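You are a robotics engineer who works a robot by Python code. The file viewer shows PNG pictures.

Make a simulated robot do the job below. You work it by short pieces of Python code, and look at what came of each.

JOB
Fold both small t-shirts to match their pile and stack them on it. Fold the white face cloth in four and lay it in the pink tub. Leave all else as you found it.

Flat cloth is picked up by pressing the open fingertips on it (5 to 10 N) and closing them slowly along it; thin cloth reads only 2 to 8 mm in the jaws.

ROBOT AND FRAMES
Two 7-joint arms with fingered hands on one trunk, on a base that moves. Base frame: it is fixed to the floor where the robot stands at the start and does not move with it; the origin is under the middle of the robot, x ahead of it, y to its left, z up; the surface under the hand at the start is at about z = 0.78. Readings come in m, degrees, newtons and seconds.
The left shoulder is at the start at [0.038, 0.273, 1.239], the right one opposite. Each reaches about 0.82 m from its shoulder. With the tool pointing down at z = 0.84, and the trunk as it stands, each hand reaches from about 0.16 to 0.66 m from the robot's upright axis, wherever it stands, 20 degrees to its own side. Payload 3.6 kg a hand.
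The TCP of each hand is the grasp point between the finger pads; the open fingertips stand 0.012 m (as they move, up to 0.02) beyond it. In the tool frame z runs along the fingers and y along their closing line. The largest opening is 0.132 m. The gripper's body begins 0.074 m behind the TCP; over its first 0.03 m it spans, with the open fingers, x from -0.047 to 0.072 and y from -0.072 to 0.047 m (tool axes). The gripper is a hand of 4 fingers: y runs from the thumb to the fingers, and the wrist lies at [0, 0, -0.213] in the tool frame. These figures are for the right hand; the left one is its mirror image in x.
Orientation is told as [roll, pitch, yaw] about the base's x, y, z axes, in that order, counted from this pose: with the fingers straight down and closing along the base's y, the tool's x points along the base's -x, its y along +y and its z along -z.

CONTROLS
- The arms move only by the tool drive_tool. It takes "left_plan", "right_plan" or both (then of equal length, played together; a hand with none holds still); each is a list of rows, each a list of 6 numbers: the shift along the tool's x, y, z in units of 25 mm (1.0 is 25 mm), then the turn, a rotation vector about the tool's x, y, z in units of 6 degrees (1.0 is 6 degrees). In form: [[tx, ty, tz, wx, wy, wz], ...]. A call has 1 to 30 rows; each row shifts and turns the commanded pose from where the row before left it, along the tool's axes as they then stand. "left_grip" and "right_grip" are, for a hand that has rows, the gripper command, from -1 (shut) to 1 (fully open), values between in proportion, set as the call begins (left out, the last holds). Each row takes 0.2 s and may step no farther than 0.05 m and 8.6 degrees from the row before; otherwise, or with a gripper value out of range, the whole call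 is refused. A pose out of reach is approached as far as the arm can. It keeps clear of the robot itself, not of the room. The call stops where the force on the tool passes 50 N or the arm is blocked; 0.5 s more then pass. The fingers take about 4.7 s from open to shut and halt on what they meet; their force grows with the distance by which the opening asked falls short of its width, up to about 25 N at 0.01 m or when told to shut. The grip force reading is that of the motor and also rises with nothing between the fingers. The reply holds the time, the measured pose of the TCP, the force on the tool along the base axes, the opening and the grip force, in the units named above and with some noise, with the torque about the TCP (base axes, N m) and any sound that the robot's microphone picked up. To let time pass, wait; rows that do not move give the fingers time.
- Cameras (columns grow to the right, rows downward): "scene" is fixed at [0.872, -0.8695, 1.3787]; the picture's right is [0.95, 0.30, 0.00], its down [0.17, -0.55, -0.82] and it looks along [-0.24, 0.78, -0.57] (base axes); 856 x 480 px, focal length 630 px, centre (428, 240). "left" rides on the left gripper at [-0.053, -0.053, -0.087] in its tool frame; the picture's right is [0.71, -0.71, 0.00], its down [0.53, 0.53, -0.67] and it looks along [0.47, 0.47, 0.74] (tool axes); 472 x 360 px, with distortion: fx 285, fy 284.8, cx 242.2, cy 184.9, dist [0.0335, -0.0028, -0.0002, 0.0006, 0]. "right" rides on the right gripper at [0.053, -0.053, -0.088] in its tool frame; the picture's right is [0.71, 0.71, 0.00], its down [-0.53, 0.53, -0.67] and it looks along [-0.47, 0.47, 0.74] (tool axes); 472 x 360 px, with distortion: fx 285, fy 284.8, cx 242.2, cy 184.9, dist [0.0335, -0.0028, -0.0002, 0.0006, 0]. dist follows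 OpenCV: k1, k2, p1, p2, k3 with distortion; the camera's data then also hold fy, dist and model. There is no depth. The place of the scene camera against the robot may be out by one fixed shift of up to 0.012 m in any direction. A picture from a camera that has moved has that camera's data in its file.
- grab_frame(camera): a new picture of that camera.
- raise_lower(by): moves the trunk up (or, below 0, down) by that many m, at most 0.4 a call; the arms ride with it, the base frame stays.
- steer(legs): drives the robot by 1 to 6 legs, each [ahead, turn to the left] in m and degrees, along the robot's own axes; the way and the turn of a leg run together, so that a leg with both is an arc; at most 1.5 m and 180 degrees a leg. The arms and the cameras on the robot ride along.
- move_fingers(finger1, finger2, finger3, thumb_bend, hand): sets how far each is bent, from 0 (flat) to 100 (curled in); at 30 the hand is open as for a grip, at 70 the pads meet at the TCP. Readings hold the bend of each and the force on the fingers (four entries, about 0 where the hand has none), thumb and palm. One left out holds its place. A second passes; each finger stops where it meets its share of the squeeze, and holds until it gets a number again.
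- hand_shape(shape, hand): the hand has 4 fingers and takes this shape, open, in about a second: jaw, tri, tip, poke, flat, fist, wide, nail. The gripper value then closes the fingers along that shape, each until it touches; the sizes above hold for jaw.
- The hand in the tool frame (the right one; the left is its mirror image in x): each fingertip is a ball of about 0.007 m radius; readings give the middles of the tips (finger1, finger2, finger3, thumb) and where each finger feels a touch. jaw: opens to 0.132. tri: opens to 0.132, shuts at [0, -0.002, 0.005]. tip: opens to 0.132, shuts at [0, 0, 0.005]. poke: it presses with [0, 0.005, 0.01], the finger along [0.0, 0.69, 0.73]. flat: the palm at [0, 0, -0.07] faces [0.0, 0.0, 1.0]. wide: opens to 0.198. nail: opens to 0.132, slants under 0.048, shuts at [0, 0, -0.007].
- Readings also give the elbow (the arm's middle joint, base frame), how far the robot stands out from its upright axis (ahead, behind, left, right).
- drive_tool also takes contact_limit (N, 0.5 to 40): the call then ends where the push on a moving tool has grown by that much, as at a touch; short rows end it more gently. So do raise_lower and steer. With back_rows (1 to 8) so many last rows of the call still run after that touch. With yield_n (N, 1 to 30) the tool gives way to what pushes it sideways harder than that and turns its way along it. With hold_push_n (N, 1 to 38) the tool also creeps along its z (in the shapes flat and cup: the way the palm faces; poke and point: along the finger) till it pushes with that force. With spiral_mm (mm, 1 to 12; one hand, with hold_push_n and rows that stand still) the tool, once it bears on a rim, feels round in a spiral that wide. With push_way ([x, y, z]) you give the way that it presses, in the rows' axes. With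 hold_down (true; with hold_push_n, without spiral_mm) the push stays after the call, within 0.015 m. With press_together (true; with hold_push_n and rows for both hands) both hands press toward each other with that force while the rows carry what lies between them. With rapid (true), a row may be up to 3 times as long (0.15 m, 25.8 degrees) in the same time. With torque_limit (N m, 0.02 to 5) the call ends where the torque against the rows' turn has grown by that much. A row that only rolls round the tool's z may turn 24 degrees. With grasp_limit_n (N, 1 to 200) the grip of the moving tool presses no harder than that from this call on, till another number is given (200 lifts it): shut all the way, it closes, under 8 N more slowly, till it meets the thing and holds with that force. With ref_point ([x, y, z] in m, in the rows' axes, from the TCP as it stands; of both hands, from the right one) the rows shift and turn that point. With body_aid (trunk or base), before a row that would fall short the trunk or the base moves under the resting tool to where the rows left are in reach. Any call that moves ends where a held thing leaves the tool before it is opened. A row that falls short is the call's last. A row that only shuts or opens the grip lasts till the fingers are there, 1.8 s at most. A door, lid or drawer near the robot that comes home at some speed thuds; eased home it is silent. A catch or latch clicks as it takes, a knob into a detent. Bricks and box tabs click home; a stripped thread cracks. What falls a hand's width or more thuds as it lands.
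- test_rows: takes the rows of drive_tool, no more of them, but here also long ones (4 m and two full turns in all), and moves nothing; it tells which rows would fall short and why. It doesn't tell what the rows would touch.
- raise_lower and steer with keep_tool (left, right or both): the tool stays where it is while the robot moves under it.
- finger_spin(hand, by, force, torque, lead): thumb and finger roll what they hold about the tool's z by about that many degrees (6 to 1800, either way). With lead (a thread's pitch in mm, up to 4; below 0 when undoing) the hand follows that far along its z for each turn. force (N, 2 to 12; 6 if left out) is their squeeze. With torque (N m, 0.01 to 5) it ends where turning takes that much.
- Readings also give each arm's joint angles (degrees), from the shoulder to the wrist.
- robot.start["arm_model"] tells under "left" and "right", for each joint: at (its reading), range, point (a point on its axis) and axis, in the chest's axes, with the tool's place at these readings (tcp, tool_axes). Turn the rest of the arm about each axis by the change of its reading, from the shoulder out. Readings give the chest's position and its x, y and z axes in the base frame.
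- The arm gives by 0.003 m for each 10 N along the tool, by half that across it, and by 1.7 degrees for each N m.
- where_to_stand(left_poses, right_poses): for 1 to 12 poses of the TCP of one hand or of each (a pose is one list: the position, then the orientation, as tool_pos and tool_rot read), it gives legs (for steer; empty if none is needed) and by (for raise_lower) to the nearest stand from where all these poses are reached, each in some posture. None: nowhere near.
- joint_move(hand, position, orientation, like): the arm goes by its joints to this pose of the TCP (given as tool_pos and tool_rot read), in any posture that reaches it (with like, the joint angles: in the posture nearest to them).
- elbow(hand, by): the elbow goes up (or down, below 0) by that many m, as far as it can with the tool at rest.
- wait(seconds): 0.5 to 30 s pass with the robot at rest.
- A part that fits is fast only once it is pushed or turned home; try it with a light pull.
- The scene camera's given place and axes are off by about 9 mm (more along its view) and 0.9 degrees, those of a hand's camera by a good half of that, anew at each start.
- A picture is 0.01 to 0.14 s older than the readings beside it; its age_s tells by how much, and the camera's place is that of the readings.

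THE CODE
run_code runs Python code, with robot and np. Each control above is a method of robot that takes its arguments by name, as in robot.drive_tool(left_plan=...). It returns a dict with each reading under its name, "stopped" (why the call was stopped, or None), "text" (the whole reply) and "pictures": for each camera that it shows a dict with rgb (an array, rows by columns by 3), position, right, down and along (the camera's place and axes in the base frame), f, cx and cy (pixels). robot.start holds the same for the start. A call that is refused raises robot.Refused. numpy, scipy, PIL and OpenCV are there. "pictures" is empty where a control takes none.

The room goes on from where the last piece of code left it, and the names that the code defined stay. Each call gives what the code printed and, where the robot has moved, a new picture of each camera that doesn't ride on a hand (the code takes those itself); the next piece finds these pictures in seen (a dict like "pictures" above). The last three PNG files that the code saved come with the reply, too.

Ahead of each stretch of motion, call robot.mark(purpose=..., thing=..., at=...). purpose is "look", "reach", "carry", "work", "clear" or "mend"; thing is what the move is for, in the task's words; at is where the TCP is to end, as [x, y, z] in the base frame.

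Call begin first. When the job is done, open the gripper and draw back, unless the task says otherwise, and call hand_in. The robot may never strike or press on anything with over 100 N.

Request:
begin()

```text
The code runs in /workdir/runs/start0.
time: 0.0
left_tool_pos: [0.2884, 0.0296, 1.038]
left_tool_rot: [0.0, 0.1, 0.0]
left_contact_force: [0.0, 0.0, 0.0]
left_wrist_torque: [0.0, 0.0, 0.0]
left_finger_gap: 0.1318
left_grip_force: 0.1
left_shape: jaw
left_bend: [30.0, 30.0, 30.0, 30.0]
left_finger forces: [0.0, 0.1, 0.0, 0.0, 0.0, 0.1]
left_fingertips: [[-0.0731, 0.0006, 0.0047], [0.0003, 0.073, 0.005], [0.0726, -0.0001, 0.0055], [-0.0006, -0.0733, 0.0045]]
left_joint angles: [131.0, 29.7, -109.5, 120.6, -59.4, 47.6, 4.8]
left_elbow: [0.2818, 0.2541, 1.4359]
right_tool_pos: [0.4816, -0.3385, 0.9464]
right_tool_rot: [0.1, 0.5, 0.3]
right_contact_force: [0.0, 0.0, 0.0]
right_wrist_torque: [0.0, 0.0, 0.0]
right_finger_gap: 0.1318
right_grip_force: 0.0
right_shape: jaw
right_bend: [30.0, 30.0, 30.0, 30.0]
right_finger forces: [0.0, 0.1, 0.0, 0.0, 0.0, 0.0]
right_fingertips: [[0.0717, 0.0006, 0.0057], [0.0008, 0.072, 0.0056], [-0.0721, -0.0005, 0.005], [0.0004, -0.073, 0.005]]
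right_joint angles: [53.8, 60.0, -48.6, 94.4, -102.1, 94.1, 130.6]
right_elbow: [0.2459, -0.505, 1.1481]
trunk travel left (down, up): [-0.484, 0.192]
robot x, y, heading: [0.0009, 0.0012, 0.2]
stands out: [0.56, 0.25, 0.34, 0.58]
chest position: [0.0037, 0.0002, 1.2068]
chest axes: [[0.9999, 0.0, -0.0138], [0.0, 1.0, 0.0], [0.0138, 0.0, 0.9999]]
at 0 s; pictures: scene
```

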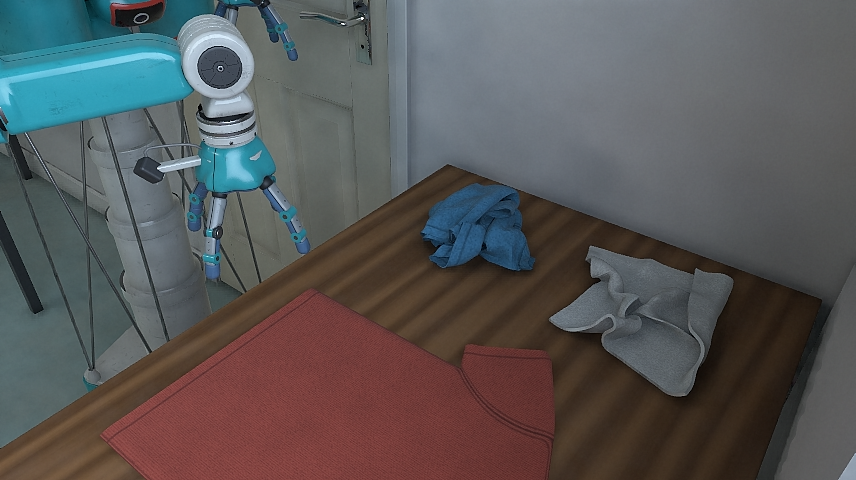

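```python
from PIL import Image
import numpy as np, cv2
print(robot.start.keys())
for c in ['left','right','scene']:
    r=robot.grab_frame(camera=c)
    p=r['pictures'][c]
    print(c,{k:v for k,v in p.items() if k!='rgb'})
    Image.fromarray(p['rgb']).resize((p['rgb'].shape[1]*2,p['rgb'].shape[0]*2),Image.LANCZOS).save(c+'.png')
print(robot.start['arm_model'])
```

```text
dict_keys(['stopped', 'text', 'time', 'left_tool_pos', 'left_tool_rot', 'left_contact_force', 'left_wrist_torque', 'left_finger_gap', 'left_grip_force', 'left_shape', 'left_bend', 'left_finger forces', 'left_fingertips', 'left_joint angles', 'left_elbow', 'right_tool_pos', 'right_tool_rot', 'right_contact_force', 'right_wrist_torque', 'right_finger_gap', 'right_grip_force', 'right_shape', 'right_bend', 'right_finger forces', 'right_fingertips', 'right_joint angles', 'right_elbow', 'trunk travel left (down, up)', 'robot x, y, heading', 'stands out', 'chest position', 'chest axes', 'pictures', 'arm_model'])
left {'position': array([ 0.3415, -0.0235,  1.1254]), 'right': array([-0.7064, -0.7079,  0.0025]), 'down': array([-0.5249,  0.5264,  0.6689]), 'along': array([-0.4748,  0.4712, -0.7433]), 'f': 285.0, 'cx': 242.2, 'cy': 184.9, 'fy': 284.8, 'dist': array([ 0.0335, -0.0028, -0.0002,  0.0006,  0.    ]), 'model': 'radial', 'age_s': 0.085}
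right {'position': array([ 0.4295, -0.3917,  1.0351]), 'right': array([-0.7112,  0.7029,  0.0059]), 'down': array([0.5292, 0.5297, 0.6629]), 'along': array([ 0.4628,  0.4746, -0.7487]), 'f': 285.0, 'cx': 242.2, 'cy': 184.9, 'fy': 284.8, 'dist': array([ 0.0335, -0.0028, -0.0002,  0.0006,  0.    ]), 'model': 'radial', 'age_s': 0.097}
scene {'position': array([ 0.872 , -0.8695,  1.3787]), 'right': array([0.9546, 0.2977, 0.    ]), 'down': array([ 0.1712, -0.5488, -0.8182]), 'along': array([-0.2436,  0.7811, -0.5749]), 'f': 630.5, 'cx': 428.0, 'cy': 240.0, 'age_s': 0.087}
{'left': {'at': [130.96, 29.68, -109.5, 120.57, -59.38, 47.64, 4.82], 'range': [[-66.0, 170.0], [-23.0, 147.0], [-147.0, 147.0], [2.0, 144.0], [-164.0, 164.0], [-115.0, 115.0], [-172.0, 172.0]], 'point': [[0.019, 0.2146, 0.0015], [0.0341, 0.2728, 0.0333], [0.1031, 0.2745, 0.0966], [0.2748, 0.2537, 0.233], [0.294, 0.1738, 0.182], [0.2835, 0.0297, 0.0498], [0.2842, 0.0297, -0.0052]], 'axis': [[0.0002, -0.9554, -0.2955], [-0.6562, -0.2231, 0.7209], [-0.7367, -0.0175, -0.676], [0.564, 0.5357, -0.6285], [0.0534, 0.7358, 0.6751], [0.9964, -0.0836, 0.0124], [-0.0125, -0.0007, 0.9999]], 'slides': [False, False, False, False, False, False, False], 'tcp': [0.2862, 0.0298, -0.163], 'tool_axes': [[-0.9999, -0.0004, -0.0125], [-0.0004, 1.0, 0.0007], [0.0125, 0.0007, -0.9999]]}, 'right': {'at': [53.85, 60.03, -48.63, 94.42, -102.12, 94.11, 130.57], 'range': [[-66.0, 170.0], [-23.0, 147.0], [-147.0, 147.0], [2.0, 144.0], [-164.0, 164.0], [-115.0, 115.0], [-172.0, 172.0]], 'point': [[0.019, -0.2145, 0.0015], [0.0352, -0.2801, 0.0094], [0.0906, -0.3529, -0.0104], [0.2434, -0.5053, -0.0549], [0.3318, -0.4665, -0.0539], [0.4795, -0.3387, -0.0389], [0.4798, -0.3386, -0.0939]], 'axis': [[-0.0003, -0.9553, 0.2956], [-0.5893, -0.2387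, -0.7719], [0.5923, -0.7774, -0.2118], [0.079, -0.2055, 0.9755], [0.7538, 0.6526, 0.0764], [-0.6544, 0.7562, -0.0029], [0.0054, 0.0009, -1.0]], 'slides': [False, False, False, False, False, False, False], 'tcp': [0.4806, -0.3385, -0.2518], 'tool_axes': [[-1.0, -0.0052, -0.0055], [-0.0052, 1.0, 0.0009], [0.0054, 0.0009, -1.0]]}}
at 0 s; pictures: left.png, right.png, scene.png
```

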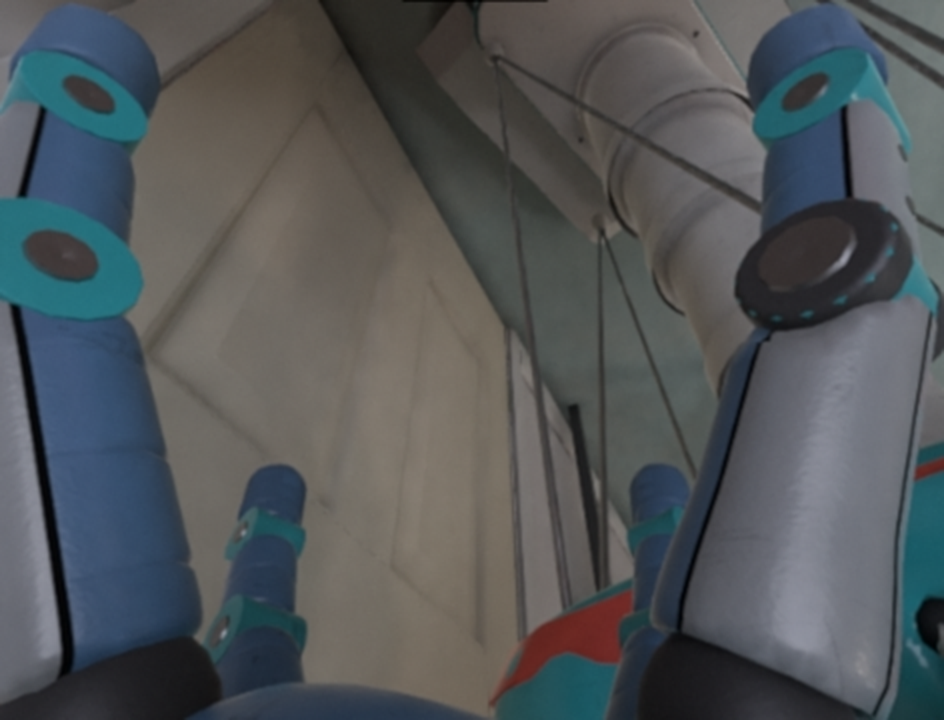

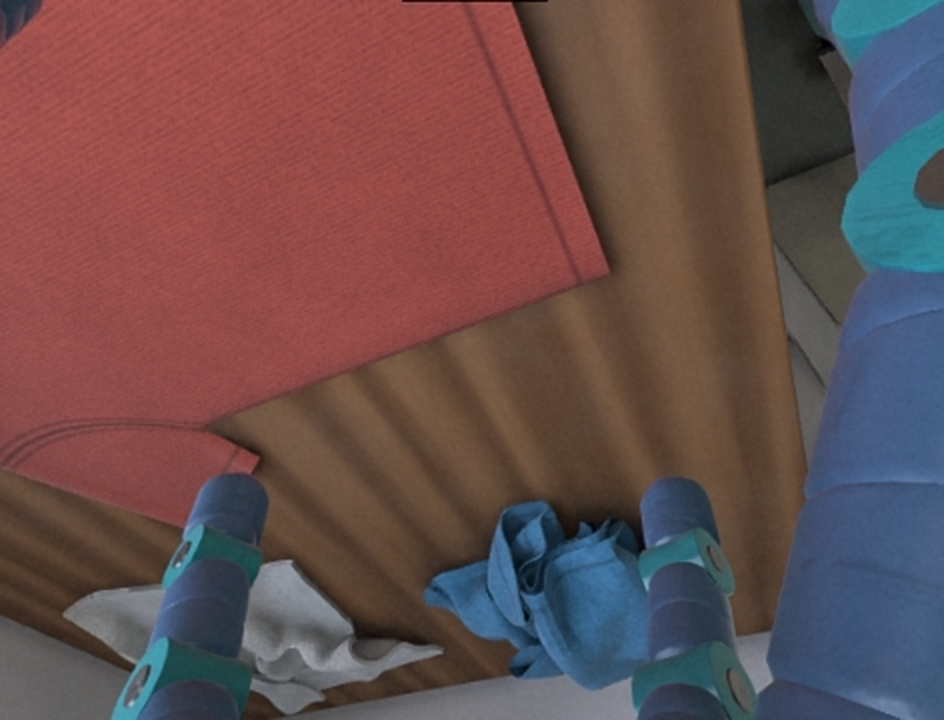

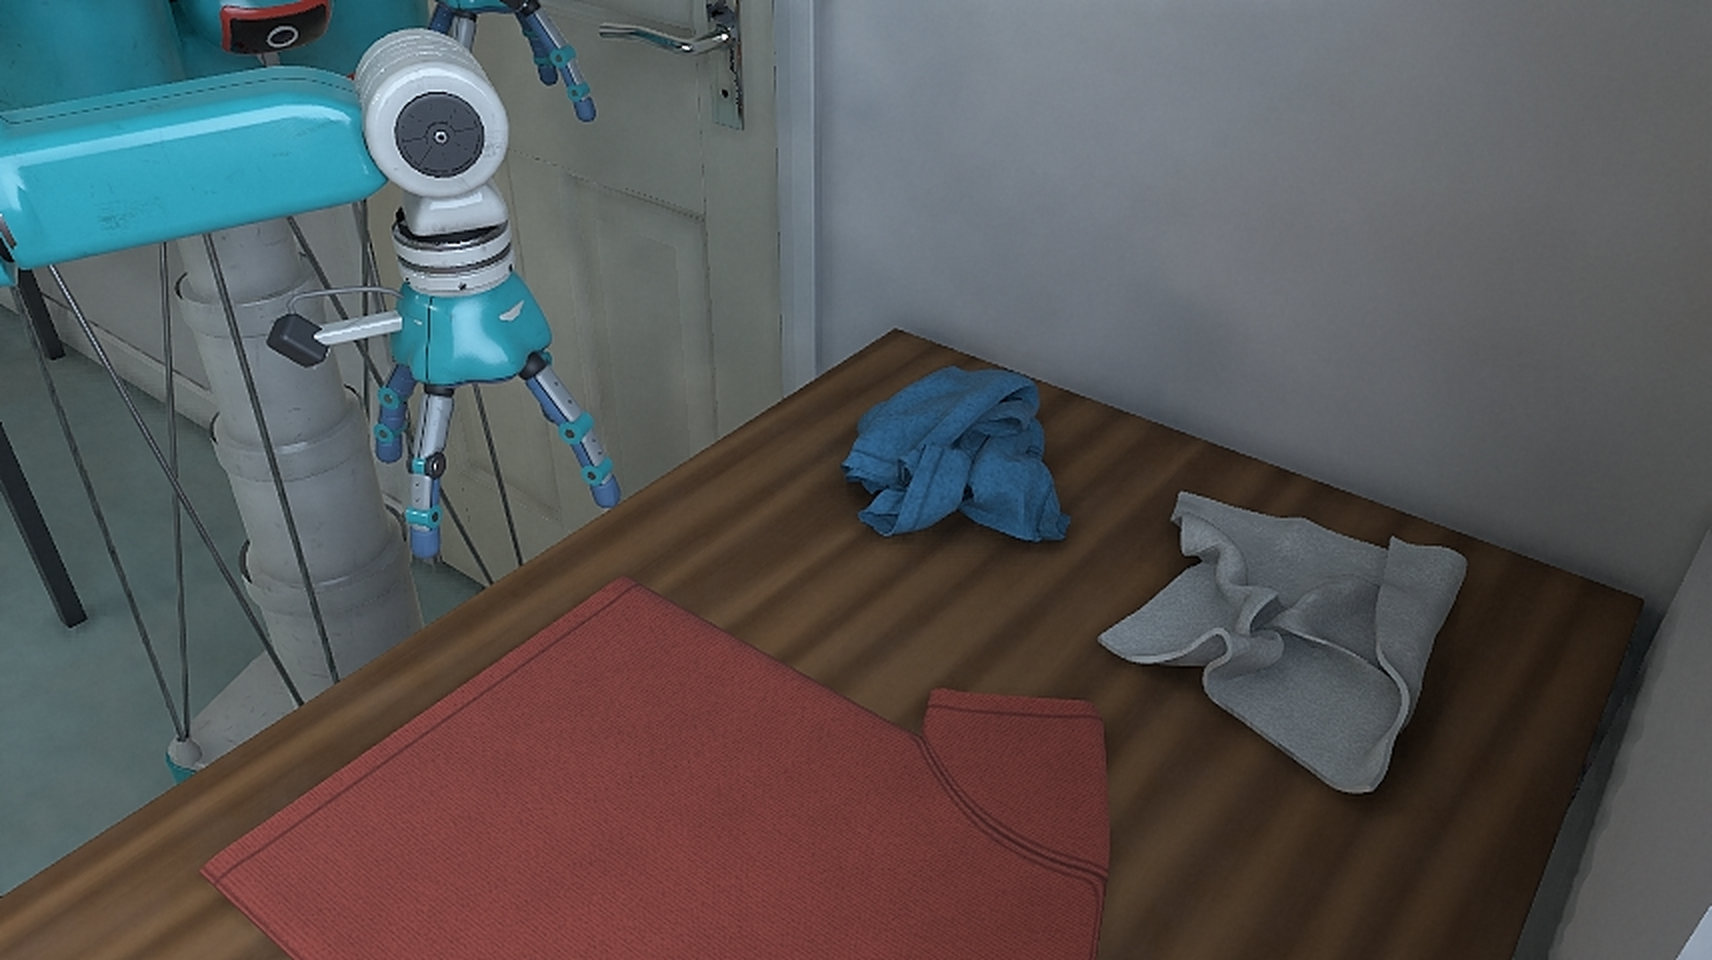

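```python
from scipy.spatial.transform import Rotation as Rot
from PIL import ImageDraw
def proj(p,P):
    P=np.asarray(P,float); d=P-np.asarray(p['position'])
    x=d@p['right']; y=d@p['down']; z=d@p['along']
    zz=np.where(z>1e-3,z,np.nan)
    x=x/zz;y=y/zz
    if 'dist' in p:
        k1,k2,p1,p2,k3=p['dist']; r2=x*x+y*y
        r2=np.where(r2<3,r2,np.nan)
        s=1+k1*r2+k2*r2**2+k3*r2**3
        x,y=x*s+2*p1*x*y+p2*(r2+2*x*x), y*s+p1*(r2+2*y*y)+2*p2*x*y
    return np.stack([x*p['f']+p['cx'],y*p.get('fy',p['f'])+p['cy']],-1)
def ray(p,u,v):
    if 'dist' in p:
        K=np.array([[p['f'],0,p['cx']],[0,p['fy'],p['cy']],[0,0,1.]])
        x,y=cv2.undistortPoints(np.array([[[u,v]]],float),K,np.array(p['dist']))[0,0]
    else: x,y=(u-p['cx'])/p['f'],(v-p['cy'])/p['f']
    d=x*np.array(p['right'])+y*np.array(p['down'])+np.array(p['along'])
    return d/np.linalg.norm(d)
def bp(p,u,v,z=0.78):
    d=ray(p,u,v); o=np.array(p['position']); return o+d*(z-o[2])/d[2]
def tri(obs):
    A=np.zeros((3,3));b=np.zeros(3)
    for p,u,v in obs:
        d=ray(p,u,v);M=np.eye(3)-np.outer(d,d);A+=M;b+=M@np.array(p['position'])
    X=np.linalg.solve(A,b)
    return X,[np.round(proj(p,X)-[u,v],1) for p,u,v in obs]
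def top(p,name=None,xr=(0.2,1.1),yr=(-1.0,0.4),z=0.78,s=1000,grid=0.1,gain=1.0):
    xs=xr[1]-np.arange(int((xr[1]-xr[0])*s))/s; ys=yr[1]-np.arange(int((yr[1]-yr[0])*s))/s
    X,Y=np.meshgrid(xs,ys,indexing='ij'); P=np.stack([X,Y,np.full_like(X,z)],-1)
    uv=np.nan_to_num(proj(p,P),nan=-100).astype(np.float32)
    im=cv2.remap(p['rgb'],uv[...,0],uv[...,1],cv2.INTER_CUBIC)
    im=np.clip(im*float(gain),0,255).astype(np.uint8)
    if name is None: return im
    return gridsave(im,name,xr,yr,s,grid)
def gridsave(im,name,xr,yr,s,grid):
    I=Image.fromarray(im);D=ImageDraw.Draw(I,'RGBA')
    for x in np.arange(np.ceil(xr[0]/grid-1e-6),xr[1]/grid)*grid:
        r=(xr[1]-x)*s;D.line([(0,r),(I.width,r)],fill=(255,255,0,70));D.text((2,r),'x%.2f'%x,fill=(255,255,0,255))
    for y in np.arange(np.ceil(yr[0]/grid-1e-6),yr[1]/grid)*grid:
        c=(yr[1]-y)*s;D.line([(c,0),(c,I.height)],fill=(255,255,0,70));D.text((c+2,2),'y%.2f'%y,fill=(255,255,0,255))
    I.save(name);return im
def grab(c):
    return robot.grab_frame(camera=c)['pictures'][c]
def show(p,name,k=2,box=None,gain=1.0):
    I=Image.fromarray(np.clip(p['rgb']*float(gain),0,255).astype(np.uint8))
    if box: I=I.crop(box)
    I.resize((int(I.width*k),int(I.height*k)),Image.LANCZOS).save(name)
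S0=grab('scene');R0=grab('right')
top(S0,'t1.png',gain=1.4);top(R0,'t2.png')
for uv in [(448,164),(822,299),(0,448),(757,480),(313,288),(101,435),(459,367),(467,345),(548,351),(554,438)]:
    print(uv,bp(S0,*uv).round(3))
print(tri([(S0,313,288),(R0,305,136)]),tri([(S0,459,367),(R0,104,212)]),tri([(S0,467,345),(R0,130,229)]))
```

```text
(448, 164) [0.578 0.207 0.78 ]
(822, 299) [ 1.211 -0.028  0.78 ]
(0, 448) [ 0.28  -0.587  0.78 ]
(757, 480) [ 1.088 -0.378  0.78 ]
(313, 288) [ 0.492 -0.226  0.78 ]
(101, 435) [ 0.376 -0.539  0.78 ]
(459, 367) [ 0.741 -0.315  0.78 ]
(467, 345) [ 0.741 -0.273  0.78 ]
(548, 351) [ 0.846 -0.252  0.78 ]
(554, 438) [ 0.873 -0.389  0.78 ]
(array([ 0.49374133, -0.2319781 ,  0.78318273]), [array([-0.8,  1.1]), array([0.5, 1.9])]) (array([ 0.7415505 , -0.32248764,  0.78545383]), [array([-0.8,  1.3]), array([0.5, 1.5])]) (array([ 0.74252137, -0.28414753,  0.7892673 ]), [array([-0.4,  0.8]), array([0.3, 0.8])])
at 0 s; pictures: t1.png, t2.png
```

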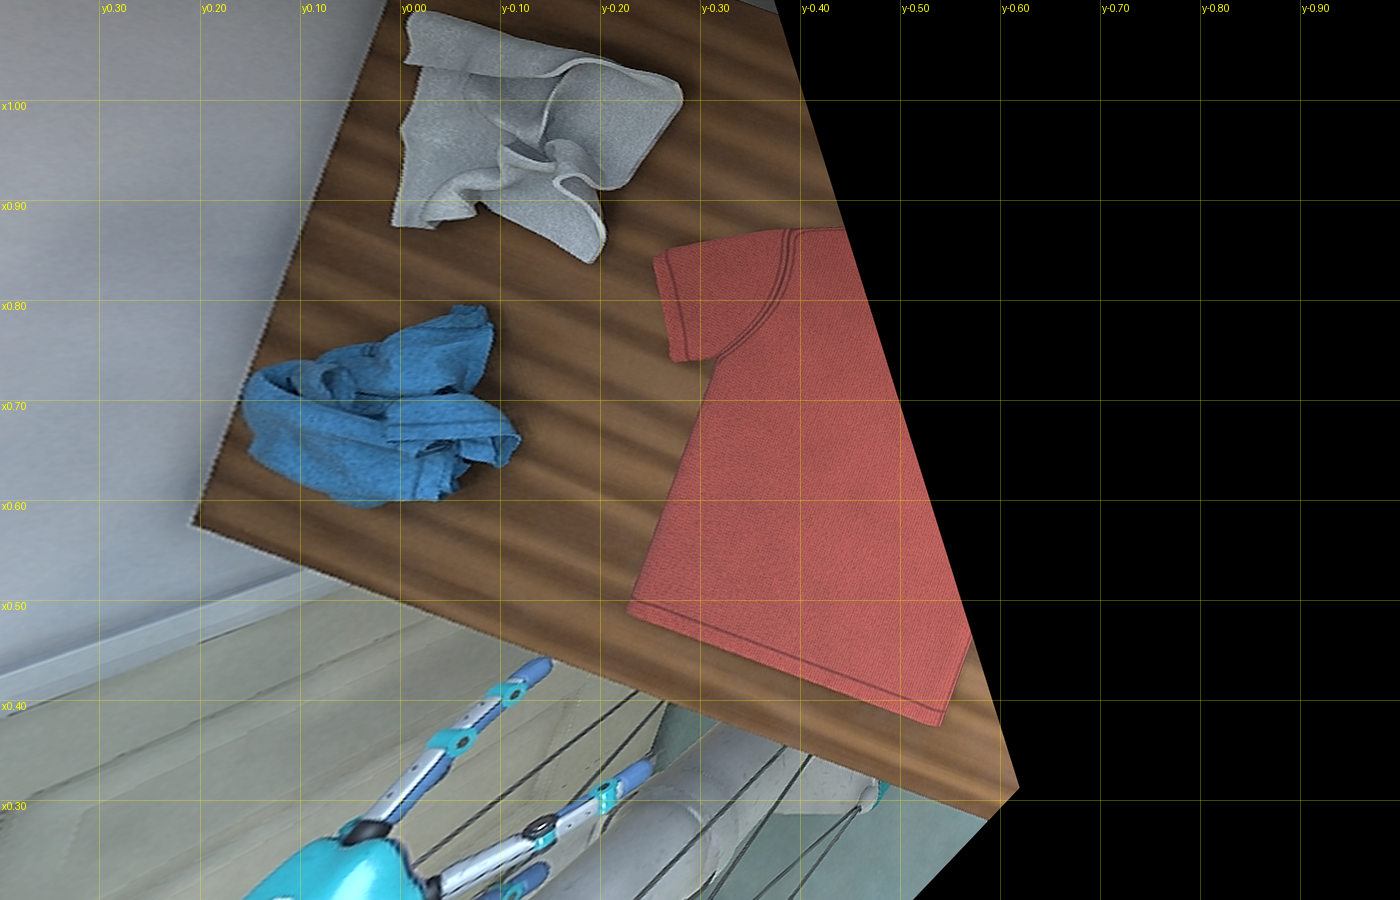

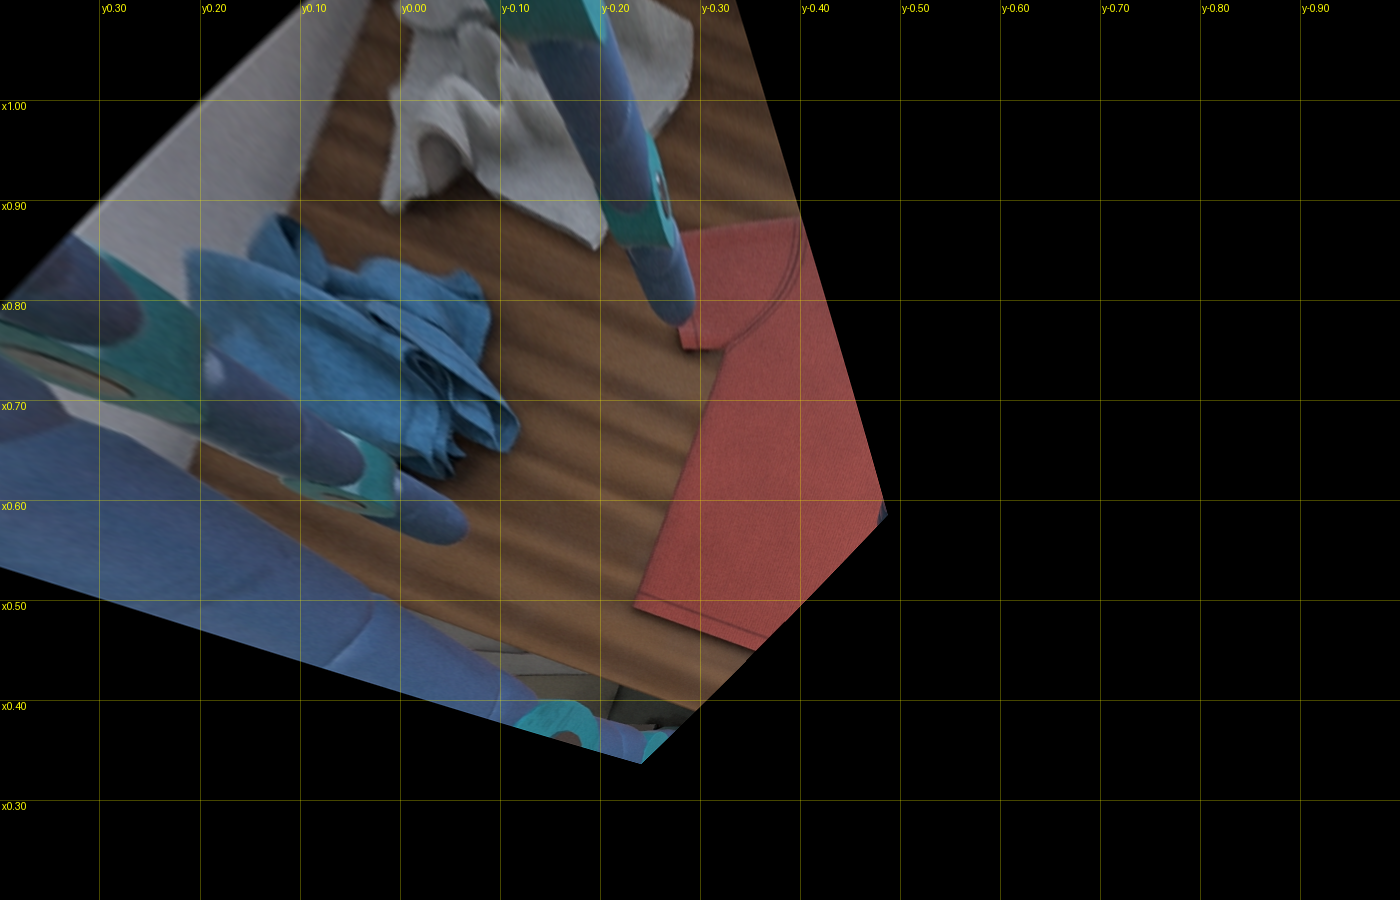

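```python
from scipy.spatial.transform import Slerp
R00=np.diag([-1.,1,-1])
def RR(r=0,p=0,y=0): return Rot.from_euler('xyz',[r,p,y],degrees=True).as_matrix()@R00
def rpy(R): return Rot.from_matrix(R@R00).as_euler('xyz',degrees=True)
ST=dict(robot.start)
def upd(r):
    for k,v in r.items():
        if k!='pictures': ST[k]=v
    return r
def pose(h): return np.array(ST[h+'_tool_pos'],float),RR(*ST[h+'_tool_rot'])
def brief(r=None):
    if r is not None and r.get('stopped'): print('STOPPED:',r['stopped'])
    for h in ['left','right']:
        print(h,ST[h+'_tool_pos'],ST[h+'_tool_rot'],'F',ST[h+'_contact_force'],'gap',ST[h+'_finger_gap'],'gf',ST[h+'_grip_force'],'j',ST[h+'_joint angles'],'el',ST[h+'_elbow'])
    print('t',ST['time'],'base',ST['robot x, y, heading'],'out',ST['stands out'],'chest',ST['chest position'])
def rows_from(p0,R0,seq):
    rows=[]
    for p,R in seq:
        rows.append(list(R0.T@(p-p0)/0.025)+list(Rot.from_matrix(R0.T@R).as_rotvec(degrees=True)/6))
        p0,R0=p,R
    return [[float(x) for x in r] for r in rows]
def lin(p0,R0,p1,R1,n):
    rv=Rot.from_matrix(R0.T@R1).as_rotvec()
    return [(p0+(p1-p0)*t,R0@Rot.from_rotvec(rv*t).as_matrix()) for t in np.arange(1,n+1)/n]
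def nsteps(p0,R0,p1,R1,v,w):
    return int(max(1,np.ceil(np.linalg.norm(p1-p0)/v-1e-6),np.ceil(np.degrees(Rot.from_matrix(R0.T@R1).magnitude())/w-1e-6)))
def build(ways,v=0.04,w=8):
    cur={h:pose(h) for h in ways}; seq={h:[] for h in ways}
    m=len(next(iter(ways.values())))
    for i in range(m):
        tg={}
        for h in ways:
            p,R=ways[h][i]; tg[h]=(cur[h][0] if p is None else np.array(p,float),cur[h][1] if R is None else R)
        vv=v[i] if isinstance(v,(list,tuple)) else v
        n=max(nsteps(*cur[h],*tg[h],vv,w) for h in ways)
        for h in ways: seq[h]+=lin(*cur[h],*tg[h],n); cur[h]=tg[h]
    return seq
def play(seq,test=False,**kw):
    rows={h:rows_from(*pose(h),seq[h]) for h in seq}
    n=len(next(iter(rows.values())))
    if test:
        k=int(np.ceil(n/30))
        if k>1: rows={h:rows_from(*pose(h),seq[h][::-1][::k][::-1]) for h in seq}
        r=robot.test_rows(**{h+'_plan':rows[h] for h in rows}); print(r['text']); return r
    for i in range(0,n,30):
        r=upd(robot.drive_tool(**{h+'_plan':rows[h][i:i+30] for h in rows},**kw))
        if r['stopped']: print('STOPPED',r['stopped']); break
    return r
def go(left=None,right=None,v=0.04,w=8,test=False,**kw):
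    ways={h:x for h,x in [('left',left),('right',right)] if x is not None}
    return play(build(ways,v,w),test,**kw)
go(left=[((0.38,0.0,1.12),RR(0,0,110)),((0.44,-0.02,1.15),RR(0,0,160))],test=True)
```

```text
every row is in reach
left fingertips at the last pose, as now bent (base frame): [[0.371, 0.005, 1.147], [0.414, -0.088, 1.147], [0.508, -0.045, 1.147], [0.464, 0.049, 1.147]]
at 0 s; pictures: scene
```

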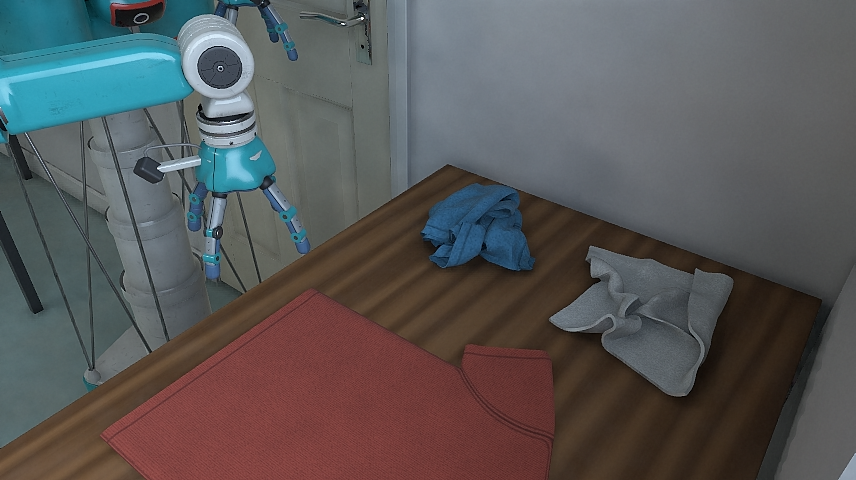

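```python
L0=grab('left')
print('door foot',bp(L0,160,0,0).round(3),bp(L0,254,164,0).round(3))
robot.mark(purpose='look',thing='pile of t-shirts and pink tub',at=[0.38,-0.17,1.15])
r=upd(robot.steer(legs=[[0,-30]]));brief(r)
R1=grab('right');show(R1,'right.png')
```

```text
door foot [0.401 0.299 0.   ] [-0.32   0.549  0.   ]
left [0.2736, -0.0944, 1.0375] [0.0, 0.2, -29.5] F [-0.2, 0.2, -0.2] gap 0.1318 gf 0.0 j [130.9, 29.5, -109.4, 120.4, -59.3, 47.7, 4.8] el [0.378, 0.1042, 1.4349]
right [0.2595, -0.51, 0.9464] [0.1, 0.6, -29.3] F [0.0, 0.0, 0.0] gap 0.1318 gf 0.0 j [53.8, 60.2, -48.6, 94.4, -102.0, 94.1, 130.5] el [-0.0279, -0.538, 1.149]
t 2.5 base [0.0046, 0.0214, -29.5] out [0.56, 0.25, 0.34, 0.58] chest [0.0116, 0.0209, 1.2065]
at 2 s; pictures: scene, right.png
```

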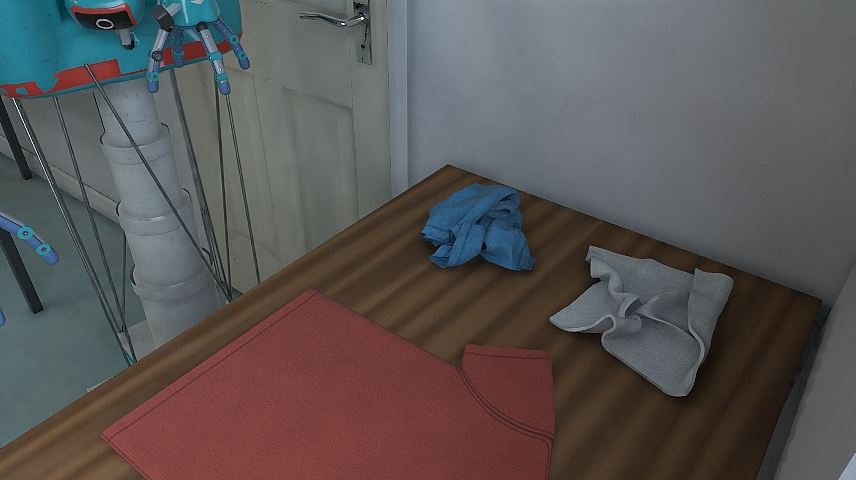

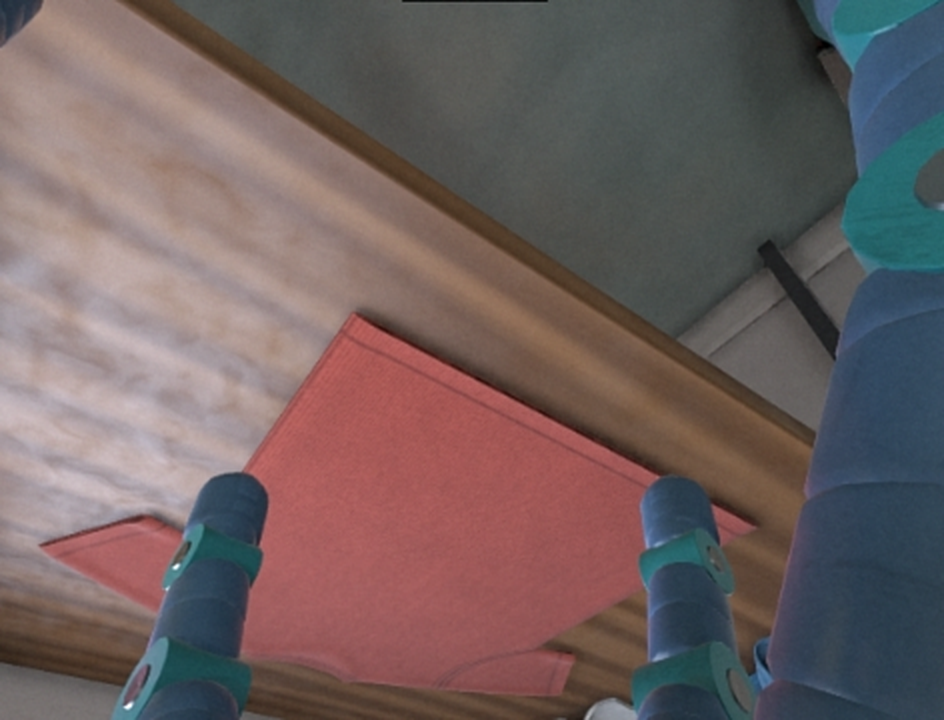

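```python
robot.mark(purpose='look',thing='pile of t-shirts and pink tub',at=[0.44,-0.22,1.17])
r=go(left=[((0.38,-0.17,1.12),RR(0,0,85))]);brief(r)
L1=grab('left');show(L1,'a.png')
r=go(left=[((0.44,-0.22,1.17),RR(0,0,150))]);brief(r)
L2=grab('left');show(L2,'b.png')
```

```text
left [0.3781, -0.1689, 1.1212] [0.1, -0.3, 84.7] F [0.0, 0.2, -0.1] gap 0.1318 gf 0.2 j [141.3, 23.1, -126.7, 89.0, -24.7, 58.6, 76.4] el [0.3279, 0.0851, 1.4638]
right [0.2594, -0.5096, 0.9463] [0.0, 0.5, -29.3] F [0.2, -0.2, 0.1] gap 0.1318 gf 0.0 j [53.8, 60.2, -48.6, 94.6, -102.1, 94.1, 130.6] el [-0.028, -0.5392, 1.148]
t 6.6 base [0.0046, 0.0213, -29.4] out [0.56, 0.26, 0.34, 0.58] chest [0.0112, 0.0211, 1.2064]
left [0.4414, -0.2204, 1.1704] [0.4, 0.2, 150.3] F [0.0, 0.3, -0.2] gap 0.1318 gf 0.2 j [133.6, 17.4, -125.1, 59.5, -24.5, 76.6, 133.2] el [0.344, 0.052, 1.4239]
right [0.2596, -0.5096, 0.946] [0.0, 0.5, -29.3] F [0.1, 0.0, 0.1] gap 0.1318 gf 0.1 j [53.8, 60.2, -48.6, 94.6, -102.1, 94.1, 130.6] el [-0.028, -0.5392, 1.148]
t 8.7 base [0.0046, 0.0213, -29.4] out [0.58, 0.25, 0.35, 0.58] chest [0.0117, 0.021, 1.2061]
at 9 s; pictures: scene, a.png, b.png
```

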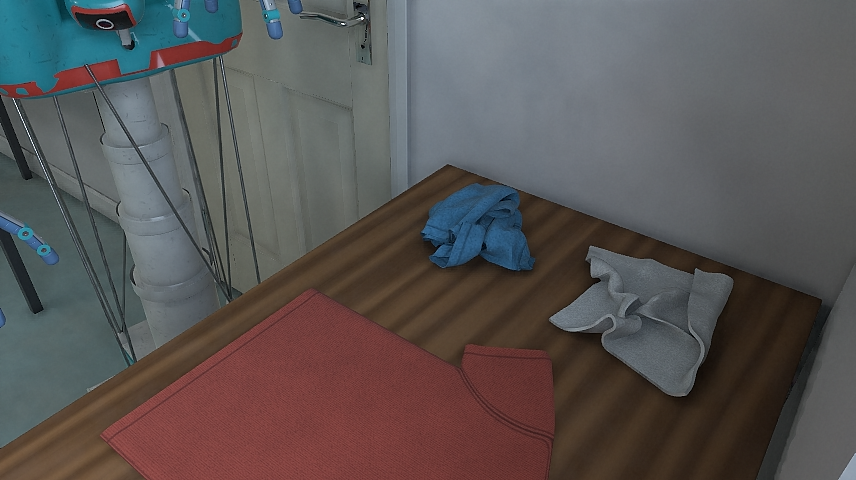

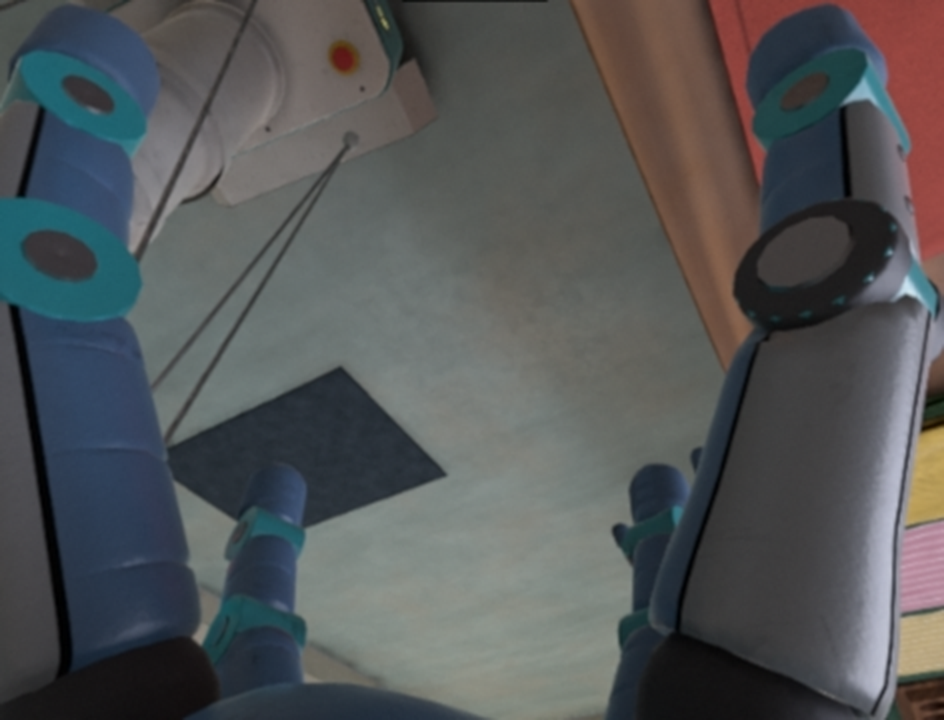

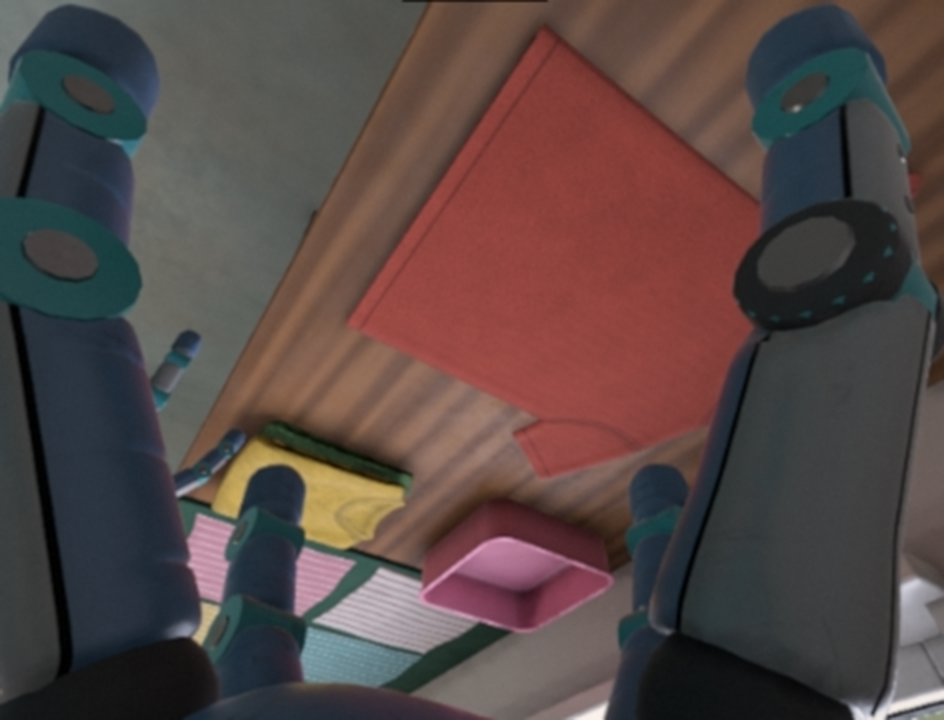

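```python
TH=-20.4
O=np.array([0.578,0.207,0.]);eu=np.array([np.cos(np.radians(TH)),np.sin(np.radians(TH)),0]);ev=np.array([-eu[1],eu[0],0]);ez=np.array([0,0,1.])
def W(u,v,z=0.78): return O+u*eu+v*ev+z*ez
def T(P):
    P=np.array(P,float); 
    return np.array([(P-O)@eu,(P-O)@ev,P[2]])
def bt(p,a,b,z=0.78): return T(bp(p,a,b,z)).round(4)
def ttop(p,name=None,ur=(-0.1,0.75),vr=(-1.6,0.05),z=0.78,s=1000,grid=0.1,gain=1.0):
    us=ur[1]-np.arange(int((ur[1]-ur[0])*s))/s; vs=vr[1]-np.arange(int((vr[1]-vr[0])*s))/s
    U,V=np.meshgrid(us,vs,indexing='ij'); P=O+U[...,None]*eu+V[...,None]*ev+z*ez
    uv=np.nan_to_num(proj(p,P),nan=-100).astype(np.float32)
    im=cv2.remap(p['rgb'],uv[...,0],uv[...,1],cv2.INTER_CUBIC)
    im=np.clip(im*float(gain),0,255).astype(np.uint8)
    if name is None: return im
    gridsave(im,name,ur,vr,s,grid)
ttop(L2,'a.png',gain=1.3);ttop(R1,'b.png')
Image.fromarray(L2['rgb'][::-1,::-1]).crop((140,20,400,170)).resize((1560,900),Image.LANCZOS).save('c.png')
```

```text
at 9 s; pictures: a.png, b.png, c.png
```

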